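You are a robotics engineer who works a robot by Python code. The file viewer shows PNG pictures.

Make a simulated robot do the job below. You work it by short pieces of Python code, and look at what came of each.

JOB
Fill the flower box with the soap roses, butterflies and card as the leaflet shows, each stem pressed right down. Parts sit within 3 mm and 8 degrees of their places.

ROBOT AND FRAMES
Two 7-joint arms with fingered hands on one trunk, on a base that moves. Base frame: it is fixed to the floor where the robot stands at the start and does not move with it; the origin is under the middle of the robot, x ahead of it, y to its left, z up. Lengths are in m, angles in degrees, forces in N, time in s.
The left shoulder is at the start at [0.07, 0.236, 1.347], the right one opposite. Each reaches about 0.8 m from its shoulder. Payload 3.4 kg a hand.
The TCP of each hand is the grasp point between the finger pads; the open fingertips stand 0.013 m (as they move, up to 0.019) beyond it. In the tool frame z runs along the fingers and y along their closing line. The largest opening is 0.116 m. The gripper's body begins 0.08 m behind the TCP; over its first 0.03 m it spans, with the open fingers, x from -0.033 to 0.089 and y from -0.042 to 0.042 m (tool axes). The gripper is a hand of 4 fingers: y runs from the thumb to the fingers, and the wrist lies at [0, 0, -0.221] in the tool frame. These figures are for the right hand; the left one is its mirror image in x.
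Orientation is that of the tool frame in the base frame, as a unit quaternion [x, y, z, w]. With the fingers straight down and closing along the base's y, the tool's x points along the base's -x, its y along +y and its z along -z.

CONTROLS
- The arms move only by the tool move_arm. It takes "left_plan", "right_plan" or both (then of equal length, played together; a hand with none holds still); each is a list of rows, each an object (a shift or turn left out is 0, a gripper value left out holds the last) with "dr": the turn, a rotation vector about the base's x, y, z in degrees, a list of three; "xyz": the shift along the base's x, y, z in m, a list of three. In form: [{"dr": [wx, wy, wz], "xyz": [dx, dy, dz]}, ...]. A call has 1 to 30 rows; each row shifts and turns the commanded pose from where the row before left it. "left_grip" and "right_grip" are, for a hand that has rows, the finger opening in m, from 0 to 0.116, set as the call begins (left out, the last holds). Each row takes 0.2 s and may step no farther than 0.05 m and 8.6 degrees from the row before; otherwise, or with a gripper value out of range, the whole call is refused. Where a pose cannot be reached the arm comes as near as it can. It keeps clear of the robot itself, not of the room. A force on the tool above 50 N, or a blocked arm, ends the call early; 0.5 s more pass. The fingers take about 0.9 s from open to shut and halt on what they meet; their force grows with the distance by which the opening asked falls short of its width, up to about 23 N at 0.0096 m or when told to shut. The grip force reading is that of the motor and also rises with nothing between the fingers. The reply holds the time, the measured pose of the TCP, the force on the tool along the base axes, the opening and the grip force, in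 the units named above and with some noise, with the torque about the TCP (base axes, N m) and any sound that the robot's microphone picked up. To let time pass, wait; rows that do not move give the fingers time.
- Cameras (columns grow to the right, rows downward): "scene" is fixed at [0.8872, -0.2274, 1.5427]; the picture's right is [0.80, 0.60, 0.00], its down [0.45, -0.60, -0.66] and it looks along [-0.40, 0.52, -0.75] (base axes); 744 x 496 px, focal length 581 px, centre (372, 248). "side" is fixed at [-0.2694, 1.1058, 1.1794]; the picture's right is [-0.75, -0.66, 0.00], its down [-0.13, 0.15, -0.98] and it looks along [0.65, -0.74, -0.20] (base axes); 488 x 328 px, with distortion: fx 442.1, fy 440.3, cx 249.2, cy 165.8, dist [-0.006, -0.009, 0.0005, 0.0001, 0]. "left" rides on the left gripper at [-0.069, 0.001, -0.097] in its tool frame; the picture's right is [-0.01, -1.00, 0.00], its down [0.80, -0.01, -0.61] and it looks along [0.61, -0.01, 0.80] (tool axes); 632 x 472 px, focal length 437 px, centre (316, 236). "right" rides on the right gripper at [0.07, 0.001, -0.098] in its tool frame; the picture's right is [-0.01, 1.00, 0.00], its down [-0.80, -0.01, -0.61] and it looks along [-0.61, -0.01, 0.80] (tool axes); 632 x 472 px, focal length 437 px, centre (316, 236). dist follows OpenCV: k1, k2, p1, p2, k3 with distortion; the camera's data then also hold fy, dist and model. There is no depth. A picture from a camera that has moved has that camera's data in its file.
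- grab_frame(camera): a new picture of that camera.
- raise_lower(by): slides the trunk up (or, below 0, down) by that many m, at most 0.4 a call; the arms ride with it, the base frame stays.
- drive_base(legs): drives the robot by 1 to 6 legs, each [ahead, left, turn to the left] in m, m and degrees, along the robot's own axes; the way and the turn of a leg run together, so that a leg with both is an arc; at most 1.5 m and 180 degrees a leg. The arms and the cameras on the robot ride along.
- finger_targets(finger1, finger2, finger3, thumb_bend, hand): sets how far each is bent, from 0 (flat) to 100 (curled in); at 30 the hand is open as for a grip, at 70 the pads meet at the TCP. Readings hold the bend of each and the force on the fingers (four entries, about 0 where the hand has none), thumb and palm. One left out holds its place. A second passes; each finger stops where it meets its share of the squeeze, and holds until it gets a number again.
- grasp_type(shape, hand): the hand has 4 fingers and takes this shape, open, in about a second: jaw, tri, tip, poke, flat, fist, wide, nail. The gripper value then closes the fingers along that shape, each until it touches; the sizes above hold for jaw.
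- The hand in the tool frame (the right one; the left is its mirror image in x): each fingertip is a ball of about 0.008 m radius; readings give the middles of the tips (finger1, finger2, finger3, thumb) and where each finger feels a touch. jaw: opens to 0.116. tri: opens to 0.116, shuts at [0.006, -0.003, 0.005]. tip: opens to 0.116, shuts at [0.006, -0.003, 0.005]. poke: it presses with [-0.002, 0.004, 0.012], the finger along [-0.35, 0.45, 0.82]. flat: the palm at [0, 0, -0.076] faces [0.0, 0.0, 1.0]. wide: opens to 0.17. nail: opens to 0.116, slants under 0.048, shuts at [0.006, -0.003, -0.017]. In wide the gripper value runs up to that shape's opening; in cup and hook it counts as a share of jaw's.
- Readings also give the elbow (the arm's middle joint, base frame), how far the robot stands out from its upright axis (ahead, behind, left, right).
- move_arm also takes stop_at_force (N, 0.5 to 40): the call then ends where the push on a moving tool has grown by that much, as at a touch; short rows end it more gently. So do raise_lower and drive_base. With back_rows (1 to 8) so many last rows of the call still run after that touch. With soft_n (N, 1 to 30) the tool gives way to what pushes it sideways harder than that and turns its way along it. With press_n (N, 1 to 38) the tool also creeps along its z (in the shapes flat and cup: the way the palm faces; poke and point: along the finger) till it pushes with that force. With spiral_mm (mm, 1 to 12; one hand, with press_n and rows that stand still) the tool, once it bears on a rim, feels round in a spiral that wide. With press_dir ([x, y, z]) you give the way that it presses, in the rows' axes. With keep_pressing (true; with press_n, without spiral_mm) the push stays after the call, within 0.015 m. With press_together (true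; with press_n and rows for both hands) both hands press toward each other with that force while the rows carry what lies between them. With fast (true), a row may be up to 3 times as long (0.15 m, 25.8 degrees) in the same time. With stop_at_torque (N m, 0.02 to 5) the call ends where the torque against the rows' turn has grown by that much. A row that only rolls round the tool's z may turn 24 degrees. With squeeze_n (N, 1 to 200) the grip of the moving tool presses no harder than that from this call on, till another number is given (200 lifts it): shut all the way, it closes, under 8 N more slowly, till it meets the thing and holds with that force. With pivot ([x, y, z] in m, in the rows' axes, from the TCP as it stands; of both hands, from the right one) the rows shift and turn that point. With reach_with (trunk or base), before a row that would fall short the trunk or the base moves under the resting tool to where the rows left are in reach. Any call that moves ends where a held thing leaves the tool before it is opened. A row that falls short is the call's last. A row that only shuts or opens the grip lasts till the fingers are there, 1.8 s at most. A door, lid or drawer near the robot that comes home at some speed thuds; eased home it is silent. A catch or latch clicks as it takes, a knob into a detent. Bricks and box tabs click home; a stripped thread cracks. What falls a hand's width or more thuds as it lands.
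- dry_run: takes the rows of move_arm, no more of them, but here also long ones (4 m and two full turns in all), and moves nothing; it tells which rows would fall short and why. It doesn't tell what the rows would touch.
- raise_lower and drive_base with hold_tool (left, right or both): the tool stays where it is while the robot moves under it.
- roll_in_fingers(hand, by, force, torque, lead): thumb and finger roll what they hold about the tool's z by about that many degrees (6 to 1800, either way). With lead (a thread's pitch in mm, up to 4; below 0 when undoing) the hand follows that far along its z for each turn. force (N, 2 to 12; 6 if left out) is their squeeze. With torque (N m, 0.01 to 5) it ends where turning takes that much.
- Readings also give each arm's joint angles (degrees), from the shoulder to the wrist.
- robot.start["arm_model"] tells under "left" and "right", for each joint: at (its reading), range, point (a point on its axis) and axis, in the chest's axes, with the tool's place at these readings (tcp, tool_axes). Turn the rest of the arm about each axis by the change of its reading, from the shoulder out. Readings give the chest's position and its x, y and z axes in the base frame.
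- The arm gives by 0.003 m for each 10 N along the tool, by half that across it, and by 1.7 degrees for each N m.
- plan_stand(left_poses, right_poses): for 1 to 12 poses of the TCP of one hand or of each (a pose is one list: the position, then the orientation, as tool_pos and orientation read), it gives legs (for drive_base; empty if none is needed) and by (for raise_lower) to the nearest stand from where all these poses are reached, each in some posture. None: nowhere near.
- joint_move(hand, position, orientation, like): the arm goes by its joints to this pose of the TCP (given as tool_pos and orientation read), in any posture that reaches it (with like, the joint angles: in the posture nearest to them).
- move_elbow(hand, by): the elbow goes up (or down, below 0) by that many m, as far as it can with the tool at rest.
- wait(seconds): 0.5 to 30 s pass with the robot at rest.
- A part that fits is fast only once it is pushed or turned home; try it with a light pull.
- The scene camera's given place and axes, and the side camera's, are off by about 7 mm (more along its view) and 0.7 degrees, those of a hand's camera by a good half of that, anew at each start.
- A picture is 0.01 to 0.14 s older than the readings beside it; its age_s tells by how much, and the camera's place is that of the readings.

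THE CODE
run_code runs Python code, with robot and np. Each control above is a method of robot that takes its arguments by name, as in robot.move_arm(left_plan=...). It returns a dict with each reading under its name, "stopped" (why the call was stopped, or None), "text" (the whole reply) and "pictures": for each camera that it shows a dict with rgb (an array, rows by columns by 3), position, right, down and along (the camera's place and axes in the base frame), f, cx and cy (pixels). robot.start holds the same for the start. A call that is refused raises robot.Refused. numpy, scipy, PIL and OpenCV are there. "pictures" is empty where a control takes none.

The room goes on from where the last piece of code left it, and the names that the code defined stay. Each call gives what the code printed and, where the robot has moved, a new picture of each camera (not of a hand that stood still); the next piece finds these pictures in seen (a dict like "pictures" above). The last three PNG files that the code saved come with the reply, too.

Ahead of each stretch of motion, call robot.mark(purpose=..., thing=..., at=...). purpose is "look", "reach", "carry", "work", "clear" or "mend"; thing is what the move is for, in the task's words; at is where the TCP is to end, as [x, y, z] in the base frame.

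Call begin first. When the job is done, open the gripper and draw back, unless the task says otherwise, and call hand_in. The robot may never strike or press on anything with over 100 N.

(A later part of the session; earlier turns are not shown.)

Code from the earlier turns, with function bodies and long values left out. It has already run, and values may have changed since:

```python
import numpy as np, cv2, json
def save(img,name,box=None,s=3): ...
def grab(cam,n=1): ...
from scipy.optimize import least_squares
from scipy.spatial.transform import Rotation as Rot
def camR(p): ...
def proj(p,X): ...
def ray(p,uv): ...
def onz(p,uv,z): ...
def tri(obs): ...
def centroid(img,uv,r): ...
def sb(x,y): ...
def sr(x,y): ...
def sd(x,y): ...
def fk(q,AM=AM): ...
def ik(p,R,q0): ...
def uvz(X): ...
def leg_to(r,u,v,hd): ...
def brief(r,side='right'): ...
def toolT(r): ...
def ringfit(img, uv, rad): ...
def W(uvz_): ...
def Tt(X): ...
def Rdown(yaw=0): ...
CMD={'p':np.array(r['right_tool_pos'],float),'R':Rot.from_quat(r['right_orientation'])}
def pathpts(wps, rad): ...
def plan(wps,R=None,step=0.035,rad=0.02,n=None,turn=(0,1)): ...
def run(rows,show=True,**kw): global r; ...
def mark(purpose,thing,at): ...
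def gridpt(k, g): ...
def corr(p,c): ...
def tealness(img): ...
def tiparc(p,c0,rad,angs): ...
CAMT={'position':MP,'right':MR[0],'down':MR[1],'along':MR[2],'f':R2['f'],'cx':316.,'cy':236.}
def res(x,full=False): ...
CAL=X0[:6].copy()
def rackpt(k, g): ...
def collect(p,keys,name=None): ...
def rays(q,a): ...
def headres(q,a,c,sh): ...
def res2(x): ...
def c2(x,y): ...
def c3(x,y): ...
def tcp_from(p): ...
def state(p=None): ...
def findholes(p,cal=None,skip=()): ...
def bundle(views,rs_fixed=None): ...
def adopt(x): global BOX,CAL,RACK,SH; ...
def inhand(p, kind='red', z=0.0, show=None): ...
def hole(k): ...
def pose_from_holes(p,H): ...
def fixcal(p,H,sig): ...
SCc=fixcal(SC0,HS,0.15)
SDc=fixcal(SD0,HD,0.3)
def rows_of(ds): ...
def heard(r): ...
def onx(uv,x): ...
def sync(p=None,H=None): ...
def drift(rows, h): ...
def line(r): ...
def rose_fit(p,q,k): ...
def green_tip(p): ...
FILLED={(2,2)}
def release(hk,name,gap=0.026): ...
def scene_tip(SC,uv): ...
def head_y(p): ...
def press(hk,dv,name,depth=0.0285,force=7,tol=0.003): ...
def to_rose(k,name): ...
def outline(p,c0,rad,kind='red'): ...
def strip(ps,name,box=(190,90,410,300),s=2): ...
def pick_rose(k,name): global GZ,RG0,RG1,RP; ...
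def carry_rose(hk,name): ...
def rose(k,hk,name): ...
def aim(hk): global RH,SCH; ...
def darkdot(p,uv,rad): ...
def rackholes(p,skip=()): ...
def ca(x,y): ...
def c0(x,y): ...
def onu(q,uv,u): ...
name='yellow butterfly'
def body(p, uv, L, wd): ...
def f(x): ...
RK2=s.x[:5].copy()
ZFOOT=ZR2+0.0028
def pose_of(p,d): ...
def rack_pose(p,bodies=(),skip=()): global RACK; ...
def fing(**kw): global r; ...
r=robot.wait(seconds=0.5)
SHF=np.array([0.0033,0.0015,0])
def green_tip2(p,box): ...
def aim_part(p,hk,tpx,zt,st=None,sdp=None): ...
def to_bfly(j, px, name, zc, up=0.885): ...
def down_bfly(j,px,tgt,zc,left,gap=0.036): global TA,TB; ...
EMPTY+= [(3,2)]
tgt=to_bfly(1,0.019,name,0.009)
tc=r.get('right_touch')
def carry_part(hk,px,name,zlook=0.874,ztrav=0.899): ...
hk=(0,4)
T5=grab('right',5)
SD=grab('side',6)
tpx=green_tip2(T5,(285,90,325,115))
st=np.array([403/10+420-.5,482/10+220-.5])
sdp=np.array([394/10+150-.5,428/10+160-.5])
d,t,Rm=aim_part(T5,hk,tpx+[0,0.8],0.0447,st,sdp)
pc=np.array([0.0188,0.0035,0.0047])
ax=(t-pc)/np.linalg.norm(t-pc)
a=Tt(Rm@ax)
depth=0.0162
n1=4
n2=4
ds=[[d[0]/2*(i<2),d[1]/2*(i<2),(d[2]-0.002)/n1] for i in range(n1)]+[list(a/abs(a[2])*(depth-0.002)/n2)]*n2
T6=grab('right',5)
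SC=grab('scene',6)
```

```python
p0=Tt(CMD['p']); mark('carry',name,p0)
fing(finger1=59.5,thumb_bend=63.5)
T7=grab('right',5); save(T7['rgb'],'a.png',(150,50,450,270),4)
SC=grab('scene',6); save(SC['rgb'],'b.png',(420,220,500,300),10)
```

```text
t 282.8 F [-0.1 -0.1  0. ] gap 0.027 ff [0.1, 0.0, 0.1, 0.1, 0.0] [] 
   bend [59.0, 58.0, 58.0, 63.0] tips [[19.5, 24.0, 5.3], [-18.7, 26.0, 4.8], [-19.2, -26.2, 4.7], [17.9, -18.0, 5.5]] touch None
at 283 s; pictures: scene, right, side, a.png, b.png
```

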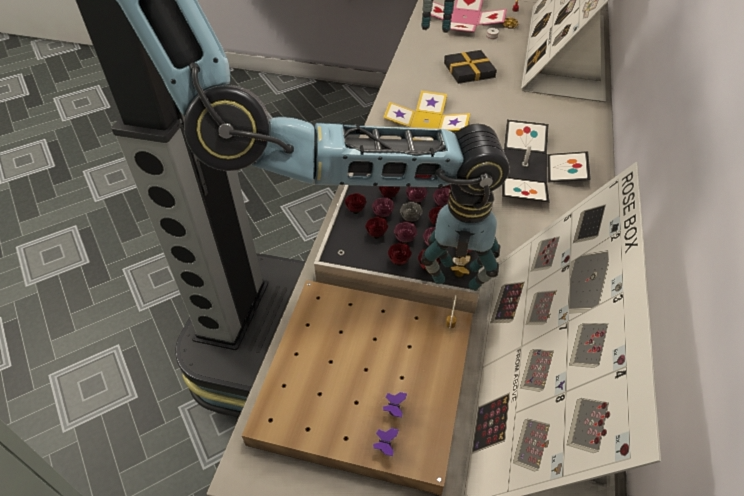

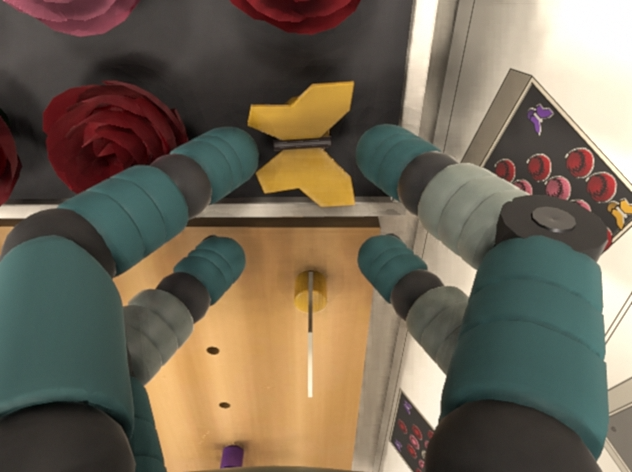

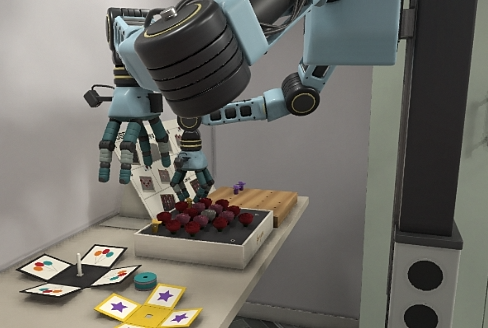

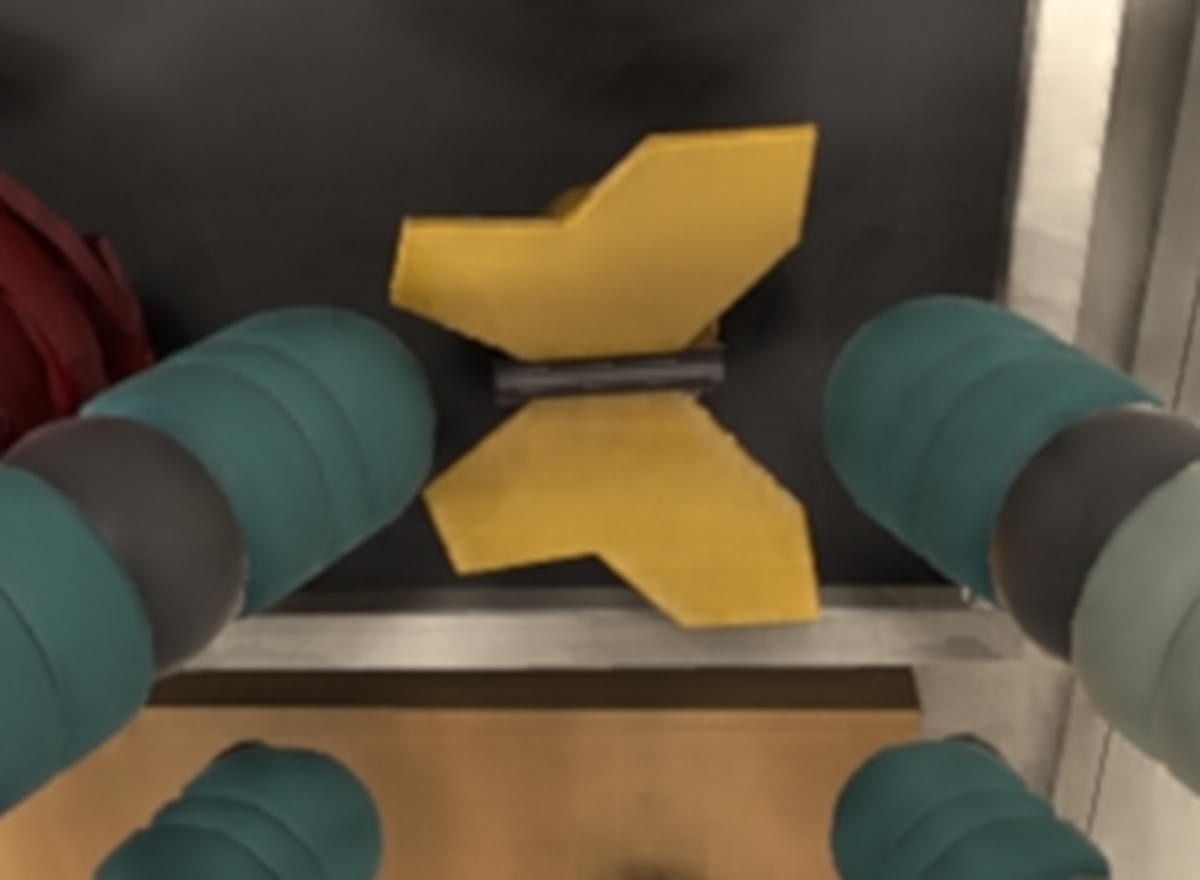

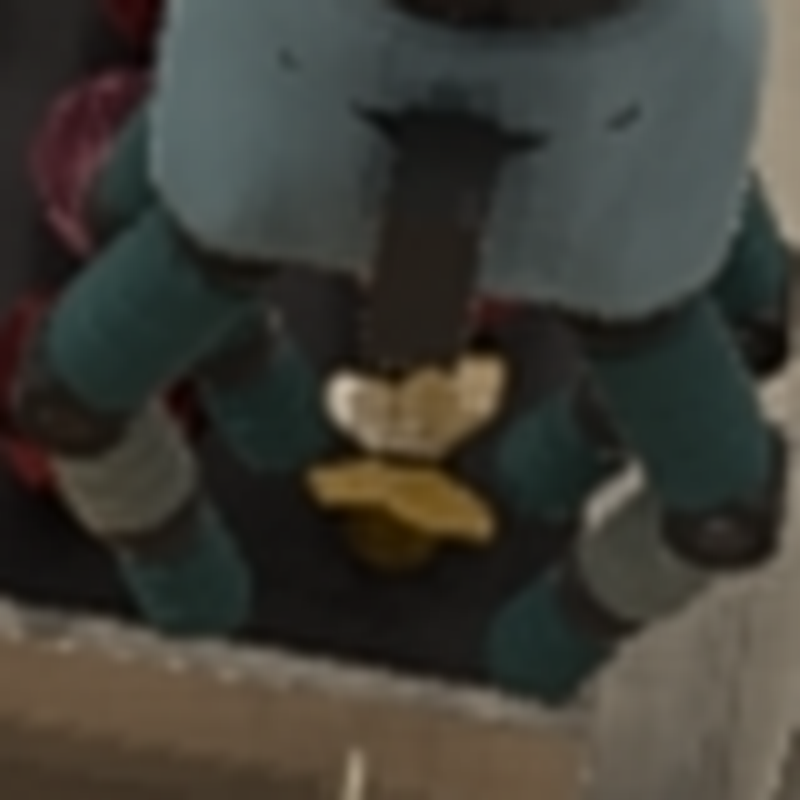

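```python
qt=corr(CAMT,CAL); bt=onx(np.array([610/4+150-.5,375/4+50-.5]),0.019); print((bt*1000).round(1))
mark('work',name+' (press the stem down)',[p0[0],p0[1],p0[2]+0.005])
run(rows_of([[0,0,0.005],[float(bt[1])-0.0003,0,0.005]]),show=False); line(r)
run(rows_of([[0,0,0]]*2+[[0,0,-0.002]]*8),right_grip=0.0,stop_at_force=7); line(r); print(r['right_fingertips'],r.get('right_touch'))
T8=grab('right',5); save(T8['rgb'],'a.png',(150,30,450,290),3)
SC=grab('scene',6); save(SC['rgb'],'b.png',(420,220,500,300),10)
```

```text
[19.   1.2 11.4]
   t 283.7 F [-0.4 -0.2  0.3] gap 0.0274 ff [0.0, 0.1, 0.1, 0.0, 0.0] [] 
t 286.6 uvz [0.7183 0.0186 0.8475] rot [  0.     0.   -89.82] F(uvz) [ 0.2 -0.4  1.4] T [0.0, 0.02, 0.01] gap 0.0 grip 8.4 ff [0.0, 0.0, 0.0, 0.0, 0.0, 0.1] stop stopped in row 8 (right hand): the force on the tool changed by as much as was asked; the commanded pose now lies on the row's line, as far along as the tool got
   >> right joints allow a turn about the tool's z of: [180.0, -210.0]
   >> heard: snap
   >> stopped in row 8 (right hand): the force on the tool changed by as much as was asked; the commanded pose now lies on the row's line, as far along as the tool got
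   cmd [0.7183 0.0186 0.8475] elbow [ 0.44 -0.09  1.12] q [24.2, 21.4, -32.1, 70.4, 31.4, -83.3, 19.7]
   t 286.6 F [ 0.2 -0.4  1.4] gap 0.0 ff [0.0, 0.0, 0.0, 0.0, 0.0] ['heard: snap'] stopped in row 8 (right hand): the force on the tool changed
[[0.0191, 0.0064, 0.0048], [-0.0197, 0.0062, 0.0037], [-0.0197, -0.0044, 0.0053], [0.0176, -0.0036, 0.0062]] None
at 287 s; pictures: scene, right, side, a.png, b.png
```

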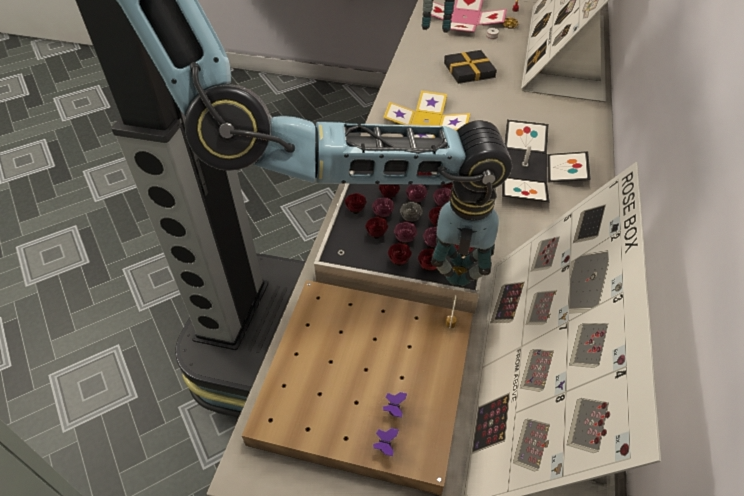

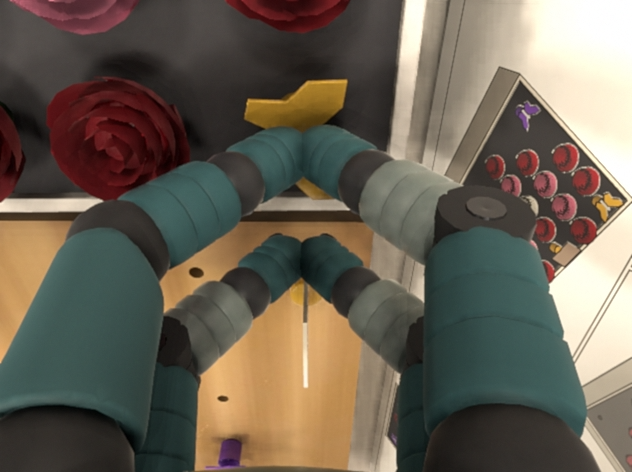

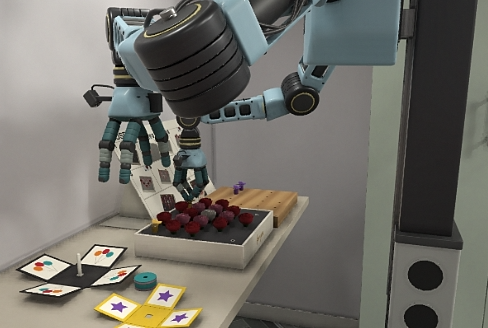

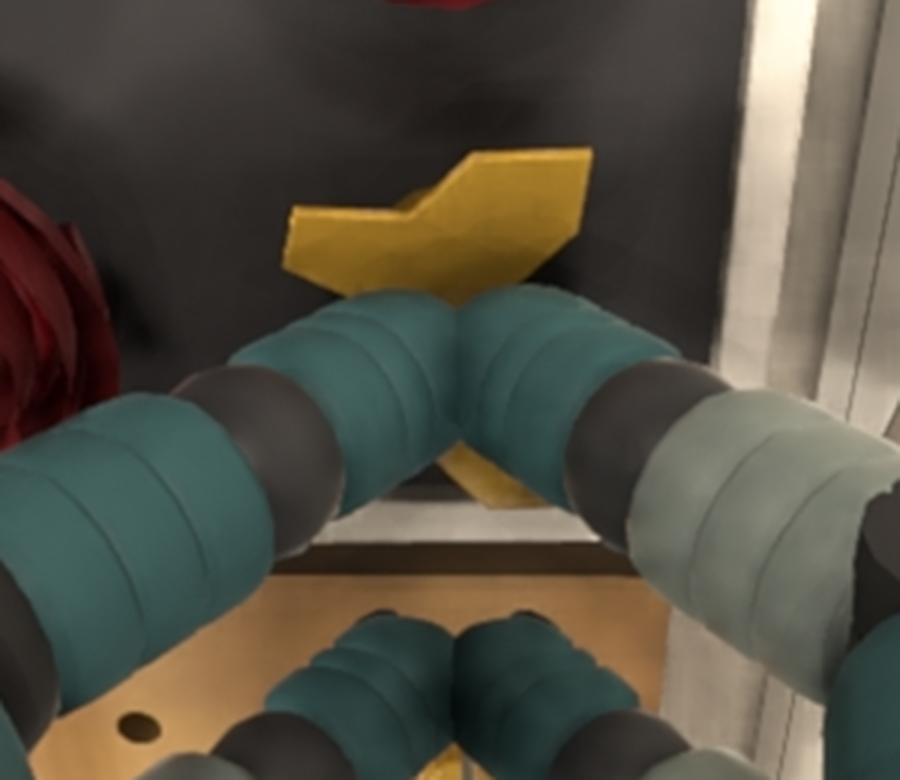

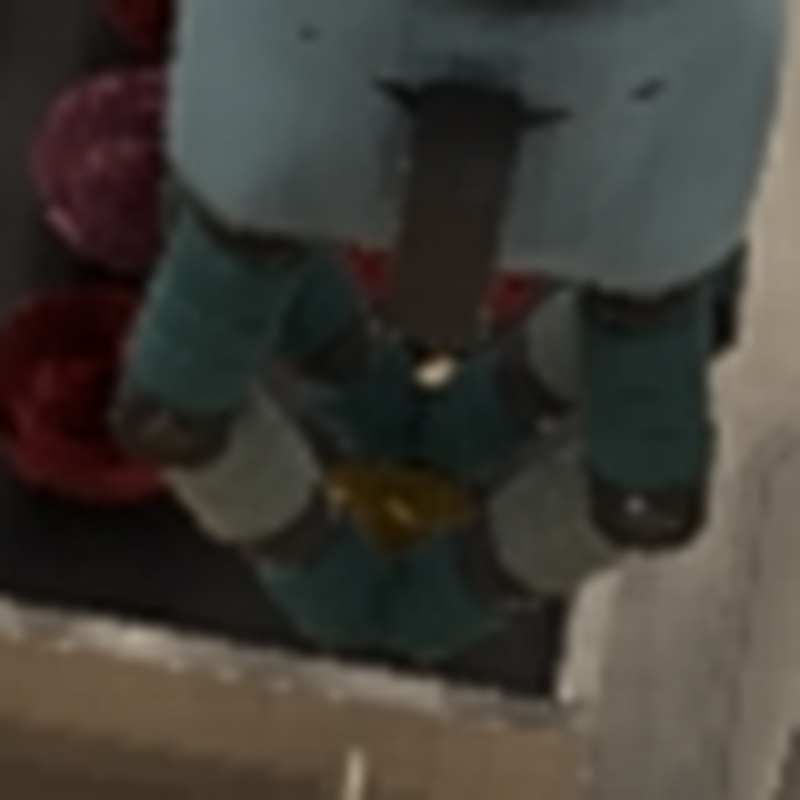

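```python
FILLED.add((0,4)); EMPTY+=[(3,1)]; CMD['R']=Rdown(-90); name='purple butterfly'
sync()
tgt=to_bfly(3,-0.019,name,0.0095); e=down_bfly(3,-0.019,tgt,0.0095,(3,4),gap=0.032)
save(TB['rgb'],'b.png',None,2)
```

```text
t 289.3 F [-0.3  0.7  0.2] gap 0.0 ff [0.0, 0.1, 0.0, 0.0, 0.1] [] 
   rack pose from [(1, 3), (2, 2), (2, 4), (3, 2)] {} d [-0.2 -0.6  0.9] cost 1.2
   to go [  0.3  -1.6 -40. ]
   t 291.9 F [ 0.4 -0.1  0.8] gap 0.0317 ff [0.1, 0.0, 0.0, 0.0, 0.1] [] 
   rack pose from [(2, 2), (3, 2)] {4: np.float64(3.0)} d [ 0.4 -0.9 -0.7] cost 5.1
   bead in tool [-18.    0.1   4.5]
at 292 s; pictures: scene, right, side, b.png
```

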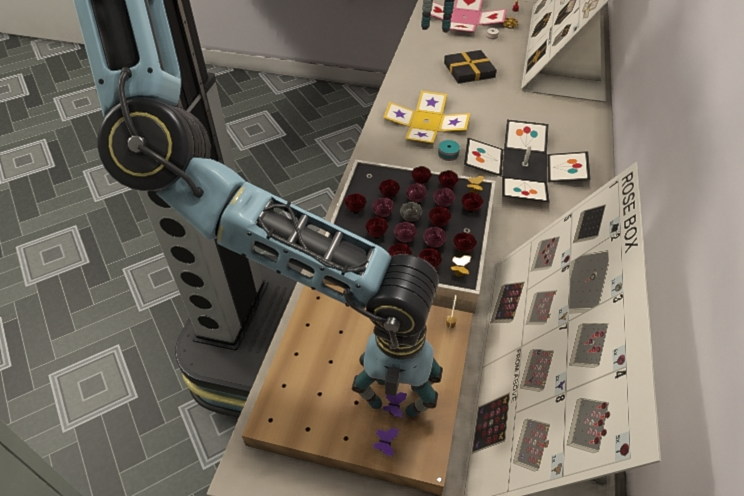

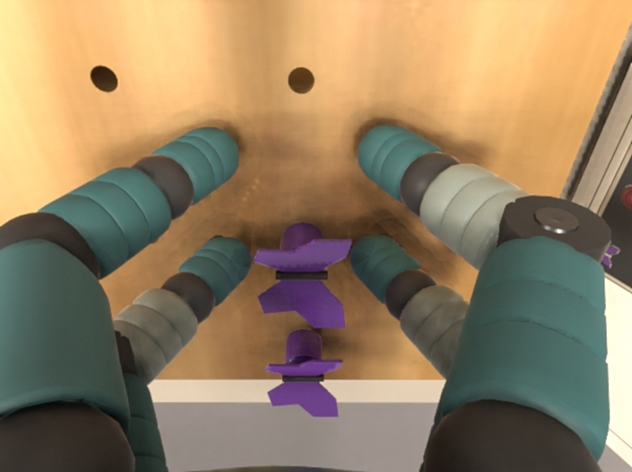

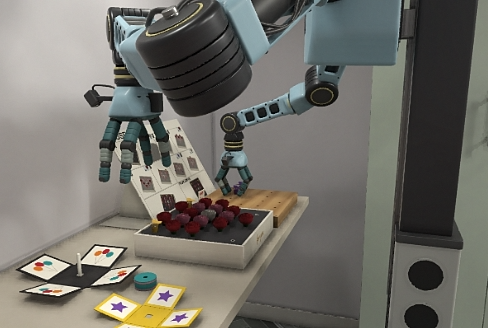

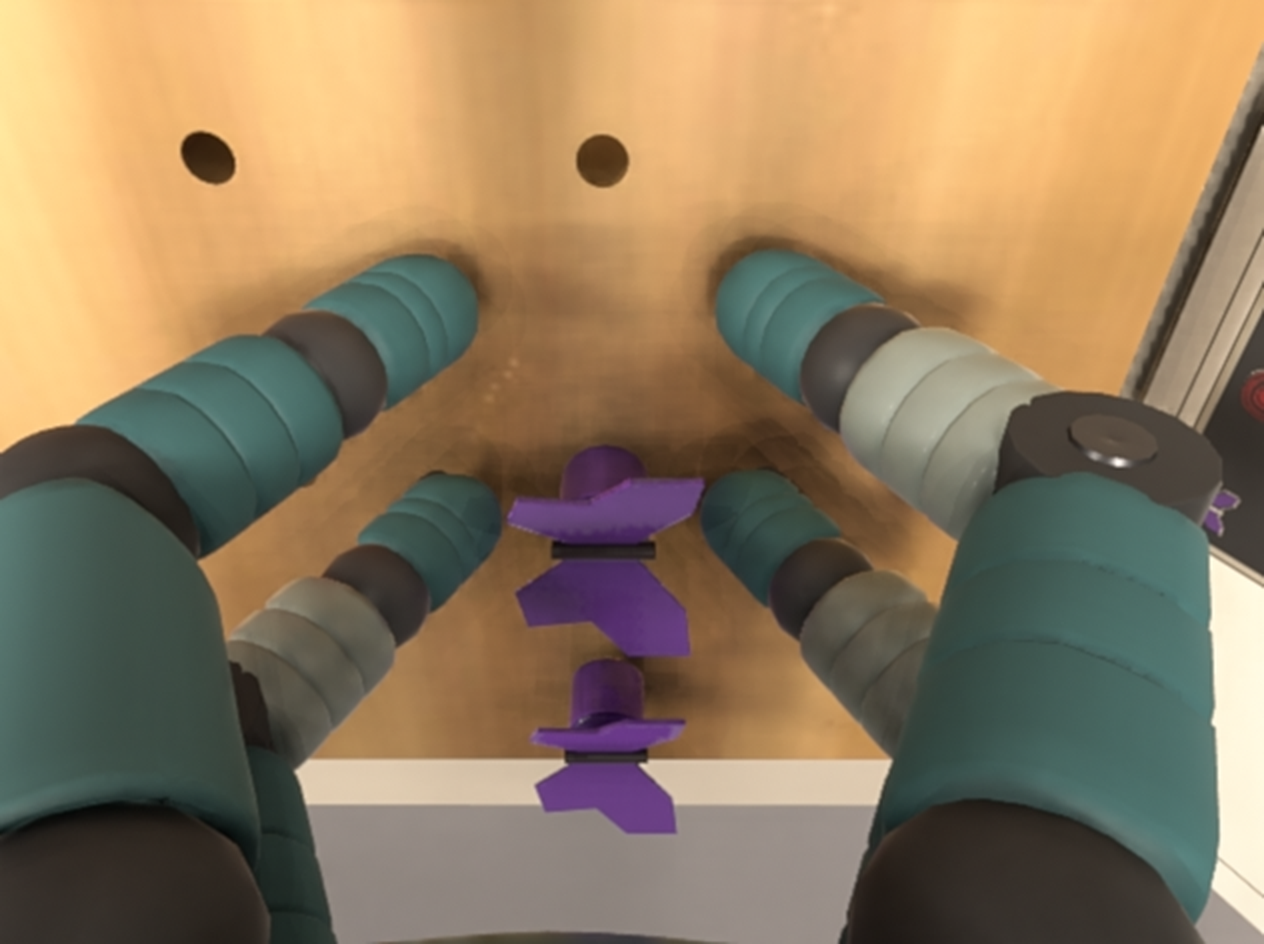

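```python
run([{'xyz':[0,0,0]}],show=False,right_grip=0.0,squeeze_n=10); line(r); tc=r.get('right_touch'); print(r['right_fingertips'],tc)
assert tc and tc[1] is not None and tc[2] is not None
def carry_part(hk,px,name,zlook=0.874,ztrav=0.899,pause=0):
    p0=Tt(CMD['p']); h=hole(hk)+SHF; tg=[h[0],h[1]-px]
    rows=[{'xyz':[0,0,0]}]*pause+plan([[p0[0],p0[1],ztrav],[*tg,ztrav],[*tg,zlook]],rad=[0.045,min(0.022,ztrav-zlook)],step=0.04)
    assert drift(rows,0.034)<0.001
    mark('carry',name,[*tg,0.83]); run(rows,show=False); line(r); print('   ',r['right_fingertips'],r.get('right_touch')); assert not r['stopped']
hk=(4,4); carry_part(hk,-0.019,name,zlook=0.870)
T5=grab('right',5); save(T5['rgb'],'a.png',(150,80,450,360),4)
SC=grab('scene',6); save(SC['rgb'],'b.png',(300,200,380,280),10)
SD=grab('side',6); save(SD['rgb'],'c.png',(215,165,295,245),10)
```

```text
t 294.0 F [ 0.  -0.1  0.1] gap 0.0003 ff [0.0, 8.1, 8.1, 0.0, 0.1] [] 
[[0.0188, 0.0077, 0.0036], [-0.0197, 0.0129, 0.0043], [-0.0192, -0.0126, 0.0043], [0.0178, -0.0031, 0.004]] [None, [-0.0191, 0.0071, 0.0042], [-0.0183, -0.0082, 0.0034], None]
   t 297.1 F [ 0.4 -0.6  0.2] gap 0.0003 ff [0.1, 8.3, 8.4, 0.1, 0.0] [] 
    [[0.0188, 0.0077, 0.0036], [-0.0197, 0.0129, 0.0043], [-0.0192, -0.0126, 0.0043], [0.0178, -0.0031, 0.004]] [None, [-0.0181, 0.0068, 0.0041], [-0.0188, -0.0081, 0.0037], None]
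at 297 s; pictures: scene, right, side, a.png, b.png, c.png
```

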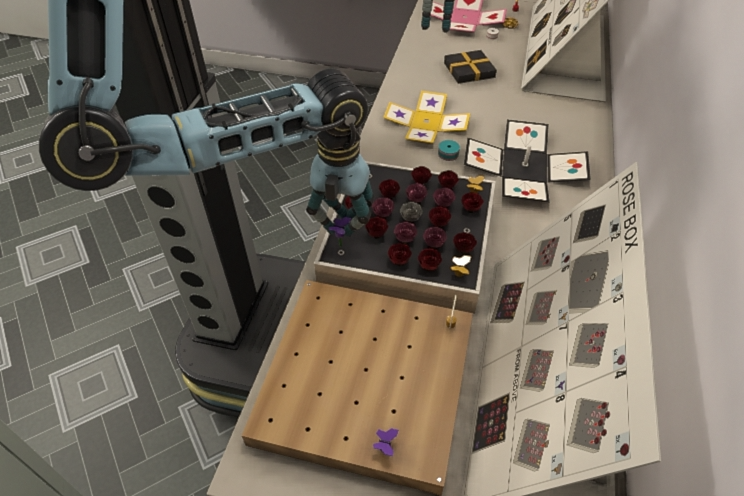

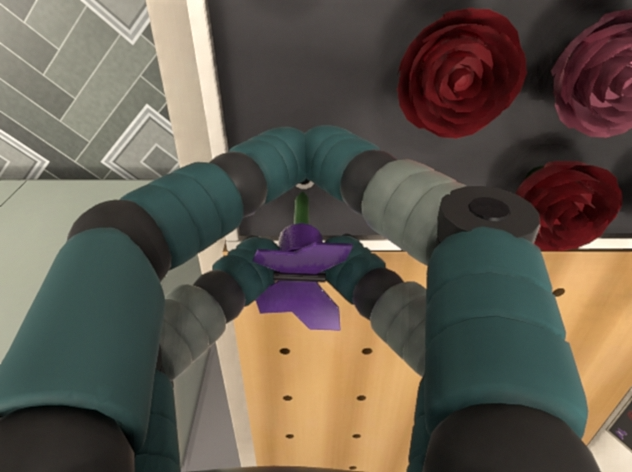

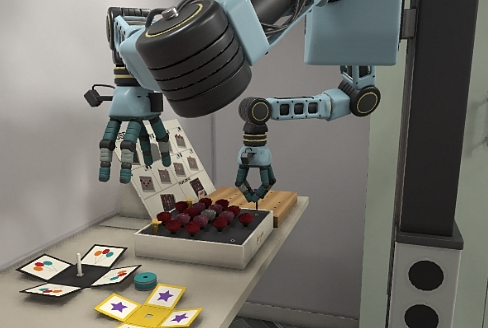

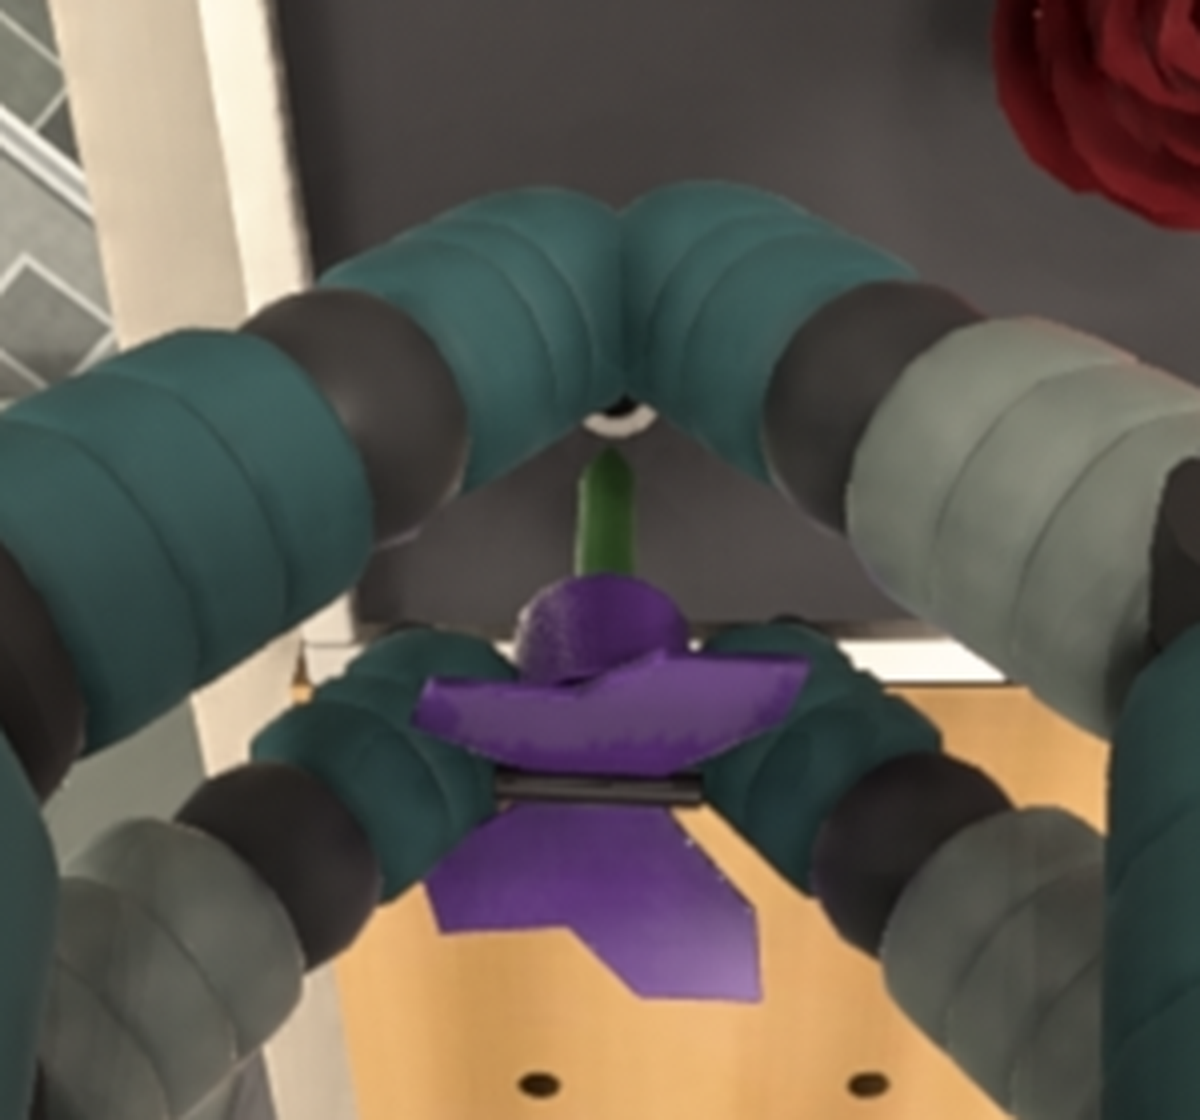

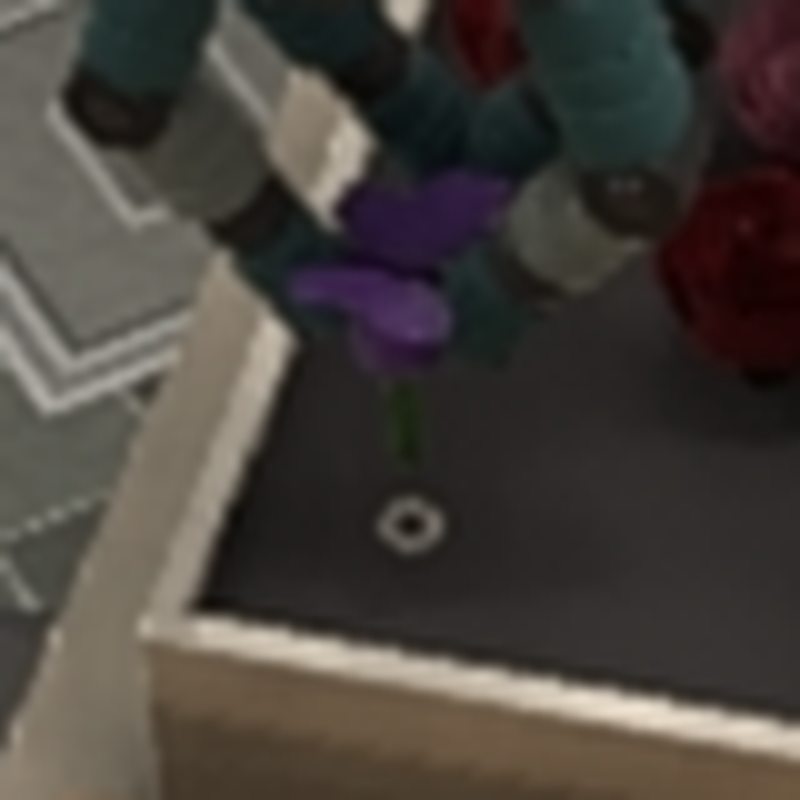

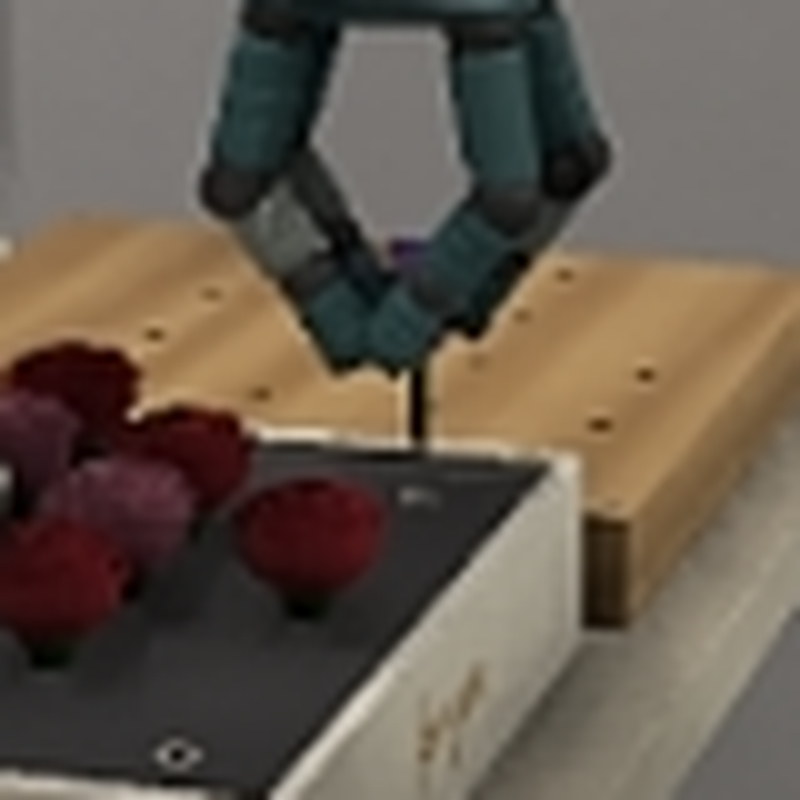

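```python
def aim_part(p,hk,tpx,zt,st=None,sdp=None,ring=None):
    q0=corr(p,CAL); X=W(hole(hk)+SHF); uv=proj(q0,X)[0]; rad=0.0052*437/((X-q0['position'])@q0['along'])
    if ring is None:
        for dx,dy in [(0,0),(5,0),(-5,0),(0,5),(0,-5),(5,5),(-5,-5),(5,-5),(-5,5)]:
            try: f=ringfit(p['frgb'],uv+[dx,dy],rad*1.15)
            except Exception: f=None
            if f is not None and f[3]>=44 and f[2]<0.3 and abs(max(f[1])/2/rad-1)<0.3: ring=f[0]; break
    assert ring is not None; qt=corr(CAMT,CAL)
    def parts(x):
        q=dict(q0); q['position']=q0['position']+W(x[:3]); R=camR(q).T@camR(qt); P=q['position']-R@qt['position']; t=onz(qt,tpx,x[3]); return q,P,R,t
    def f(x):
        q,P,R,t=parts(x); o=[(proj(q,W(hole(hk)))[0]-ring)/0.2,(x[:3]+SHF)/[0.003,0.003,0.0009],[(x[3]-zt)/0.001]]
        if st is not None: o.append((proj(SCc,P+R@t)[0]-st)/0.5)
        if sdp is not None: o.append((proj(SDc,P+R@t)[0]-sdp)/0.5)
        return np.concatenate(o)
    s_=least_squares(f,[0,0,0,zt],x_scale=.001); q,P,R,t=parts(s_.x); d=hole(hk)-Tt(P+R@t)
    print('   ring',np.round(ring,1),'shift',(s_.x[:3]*1000).round(1),'tip in hand',(t*1000).round(1),'to go',(d*1000).round(1),'res',s_.fun.round(1),'tilt/yaw',Tt((Rot.from_matrix(R)*Rdown(-90).inv()).as_rotvec(degrees=True)).round(1))
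    CMD['p']=P.copy(); return d,t,R
tpx=green_tip2(T5,(285,188,320,222)); print(tpx)
st=np.array([408/10+300-.5,470/10+200-.5]); sdp=np.array([417/10+215-.5,450/10+165-.5])
d,t,Rm=aim_part(T5,hk,tpx,0.0447,st,sdp,ring=np.array([304.0,178.4]))
assert np.linalg.norm(d[:2])<0.004
mark('work',name+' (press the stem down)',Tt(CMD['p'])+d-[0,0,0.029])
def push(d,depth=0.029,force=7,lean=(0,0),rv=np.zeros(3)):
    L=-(d[2]-depth)-0.003; n=int(np.ceil(L/0.0049)); k=int(np.ceil(-d[2]/(L/n)))
    rows=rows_of([[d[0]/2*(i<2)+(lean[0]/(n-k) if i>=k else 0),d[1]/2*(i<2)+(lean[1]/(n-k) if i>=k else 0),-L/n] for i in range(n)]+[[0,0,-0.002]]*6)
    for i in range(2): rows[i]['dr']=[float(x) for x in rv/2]
    R0_=CMD['R']; run(rows,stop_at_force=force); line(r); CMD['R']=Rot.from_rotvec(rv,degrees=True)*R0_; print(r['right_fingertips'],r.get('right_touch'))
push(d,lean=(0,0.0005))
T6=grab('right',5); save(T6['rgb'],'a.png',(150,120,450,380),4)
SC=grab('scene',6); save(SC['rgb'],'b.png',(300,200,380,280),10)
```

```text
[301.70950358 192.45      ]
   ring [304.  178.4] shift [-2.2 -1.3 -0.3] tip in hand [-18.   -0.6  45.1] to go [  0.7  -1.  -12.8] res [-0.1 -0.   0.4  0.1 -0.4  0.4 -0.5 -0.4  0.4  0. ] tilt/yaw [-0.1  0.   0.3]
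t 300.2 uvz [0.5219 0.0559 0.8283] rot [  0.03  -0.12 -89.82] F(uvz) [-1.7  1.2 -0.9] T [0.01, 0.03, 0.0] gap 0.0007 grip 9.9 ff [0.0, 8.2, 9.9, 0.1, 0.0, 0.1] stop stopped in row 13 (right hand): the force on the tool changed by as much as was asked; the commanded pose now lies on the row's line, as far along as the tool got
   >> right joints allow a turn about the tool's z of: [140.0, -270.0]
   >> heard: snap
   >> stopped in row 13 (right hand): the force on the tool changed by as much as was asked; the commanded pose now lies on the row's line, as far along as the tool got
   cmd [0.5219 0.0559 0.8283] elbow [ 0.3  -0.14  1.11] q [-10.3, 33.2, -33.5, 110.2, 21.9, -82.4, 38.3]
   t 300.2 F [-1.7  1.2 -0.9] gap 0.0007 ff [0.0, 8.2, 9.9, 0.1, 0.0] ['heard: snap'] stopped in row 13 (right hand): the force on the tool change
[[0.0188, 0.0077, 0.0036], [-0.019, 0.0109, 0.0039], [-0.0194, -0.0136, 0.0039], [0.0178, -0.0031, 0.004]] [None, [-0.019, 0.006, 0.0046], [-0.0182, -0.0094, 0.0038], None]
at 300 s; pictures: scene, right, side, a.png, b.png
```

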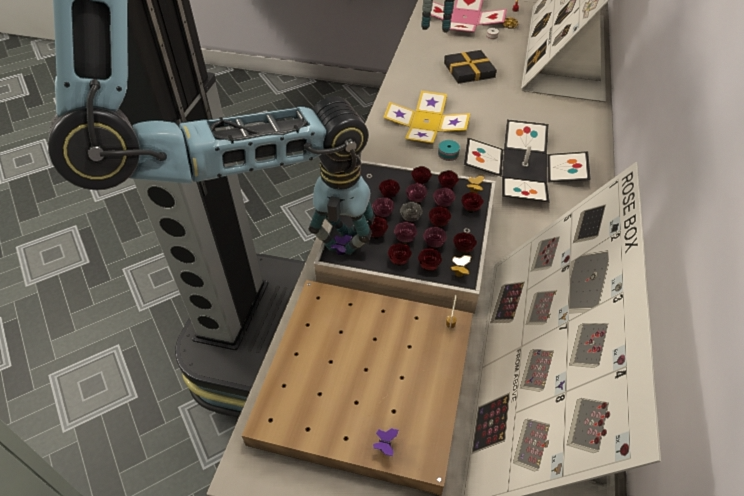

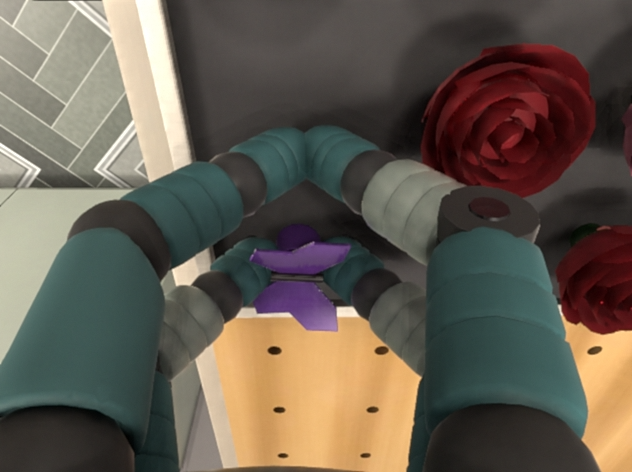

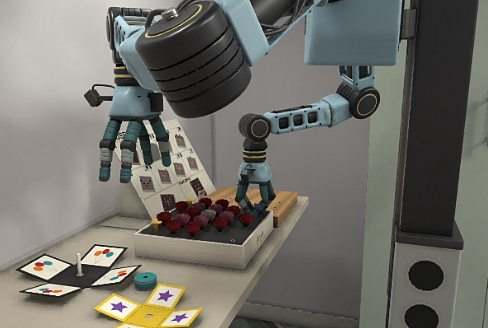

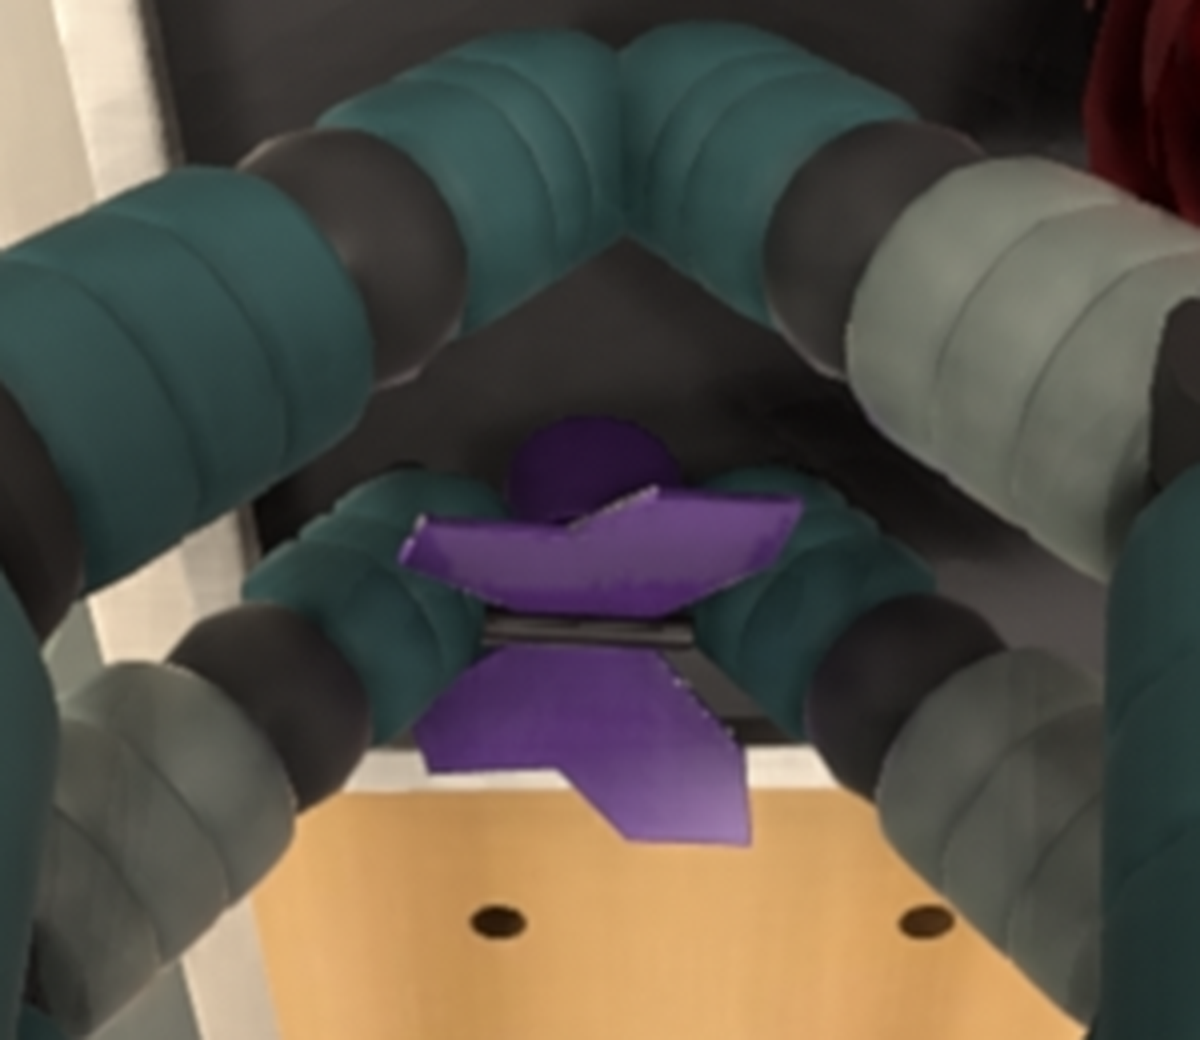

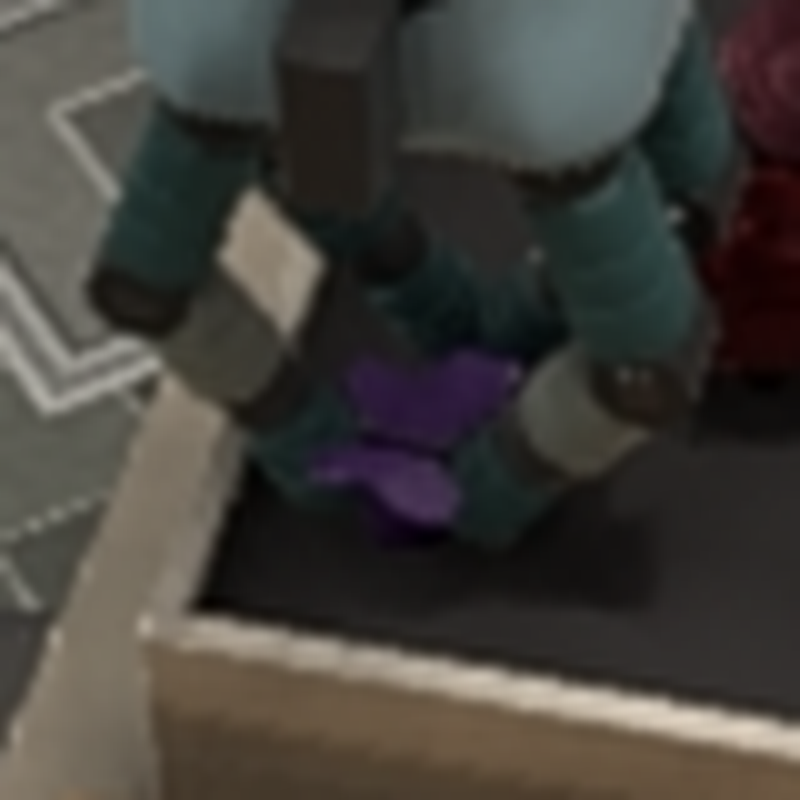

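```python
p0=Tt(CMD['p']); mark('clear',name,[p0[0],p0[1],0.87])
fing(finger2=60.5,finger3=59.5); assert not heard(r)
T7=grab('right',4); FILLED.add((4,4)); EMPTY+=[(3,3)]; sync()
def to_bfly(j,px,name,zc,up=0.885):
    p0=Tt(CMD['p']); c=rackpt((3,j),RK2); tgt=np.array([c[0],c[1]-px,ZFOOT+zc+0.0044])
    mark('reach',name,tgt)
    rows=plan([[p0[0],p0[1],up],[tgt[0],tgt[1],0.872],[tgt[0],tgt[1],0.850]],Rdown(-90),rad=[0.02,0.02],step=0.04,turn=(0.2,0.9))
    assert drift(rows,0.028)<0.001
    run(rows,show=False); line(r); assert not r['stopped'] and not heard(r)
    return tgt
tgt=to_bfly(4,0.019,name,0.0095); print('elbow',uvz(np.array(r['right_elbow'])))
e=down_bfly(4,0.019,tgt,0.0095,(4,),gap=0.032)
save(T7['rgb'],'a.png',(150,120,450,380),3); save(TB['rgb'],'b.png',None,2)
```

```text
t 301.4 F [-0.6  0.5  0.2] gap 0.0 ff [0.0, 0.1, 0.0, 0.0, 0.0] [] 
   bend [70.0, 60.0, 59.0, 70.0] tips [[18.8, 7.7, 3.6], [-19.6, 21.6, 4.9], [-18.8, -23.4, 4.3], [18.0, -3.3, 5.0]] touch None
   t 305.0 F [ 0.4 -0.7 -1.1] gap 0.0 ff [0.0, 0.0, 0.0, 0.0, 0.0] [] 
elbow [ 0.4142 -0.1886  1.1697]
   rack pose from [(2, 4)] {4: np.float64(1.2)} d [-0.4 -2.1  0.4] cost 2.1
   to go [  0.6  -2.4 -38.6]
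   t 307.7 F [ 0.5 -0.  -0.7] gap 0.0323 ff [0.0, 0.0, 0.1, 0.0, 0.0] [] 
   rack pose from [(2, 4)] {} d [-1.5 -0.8 -0.6] cost 1.5
   bead in tool [19.7 -1.1  5. ]
at 308 s; pictures: scene, right, side, a.png, b.png
```

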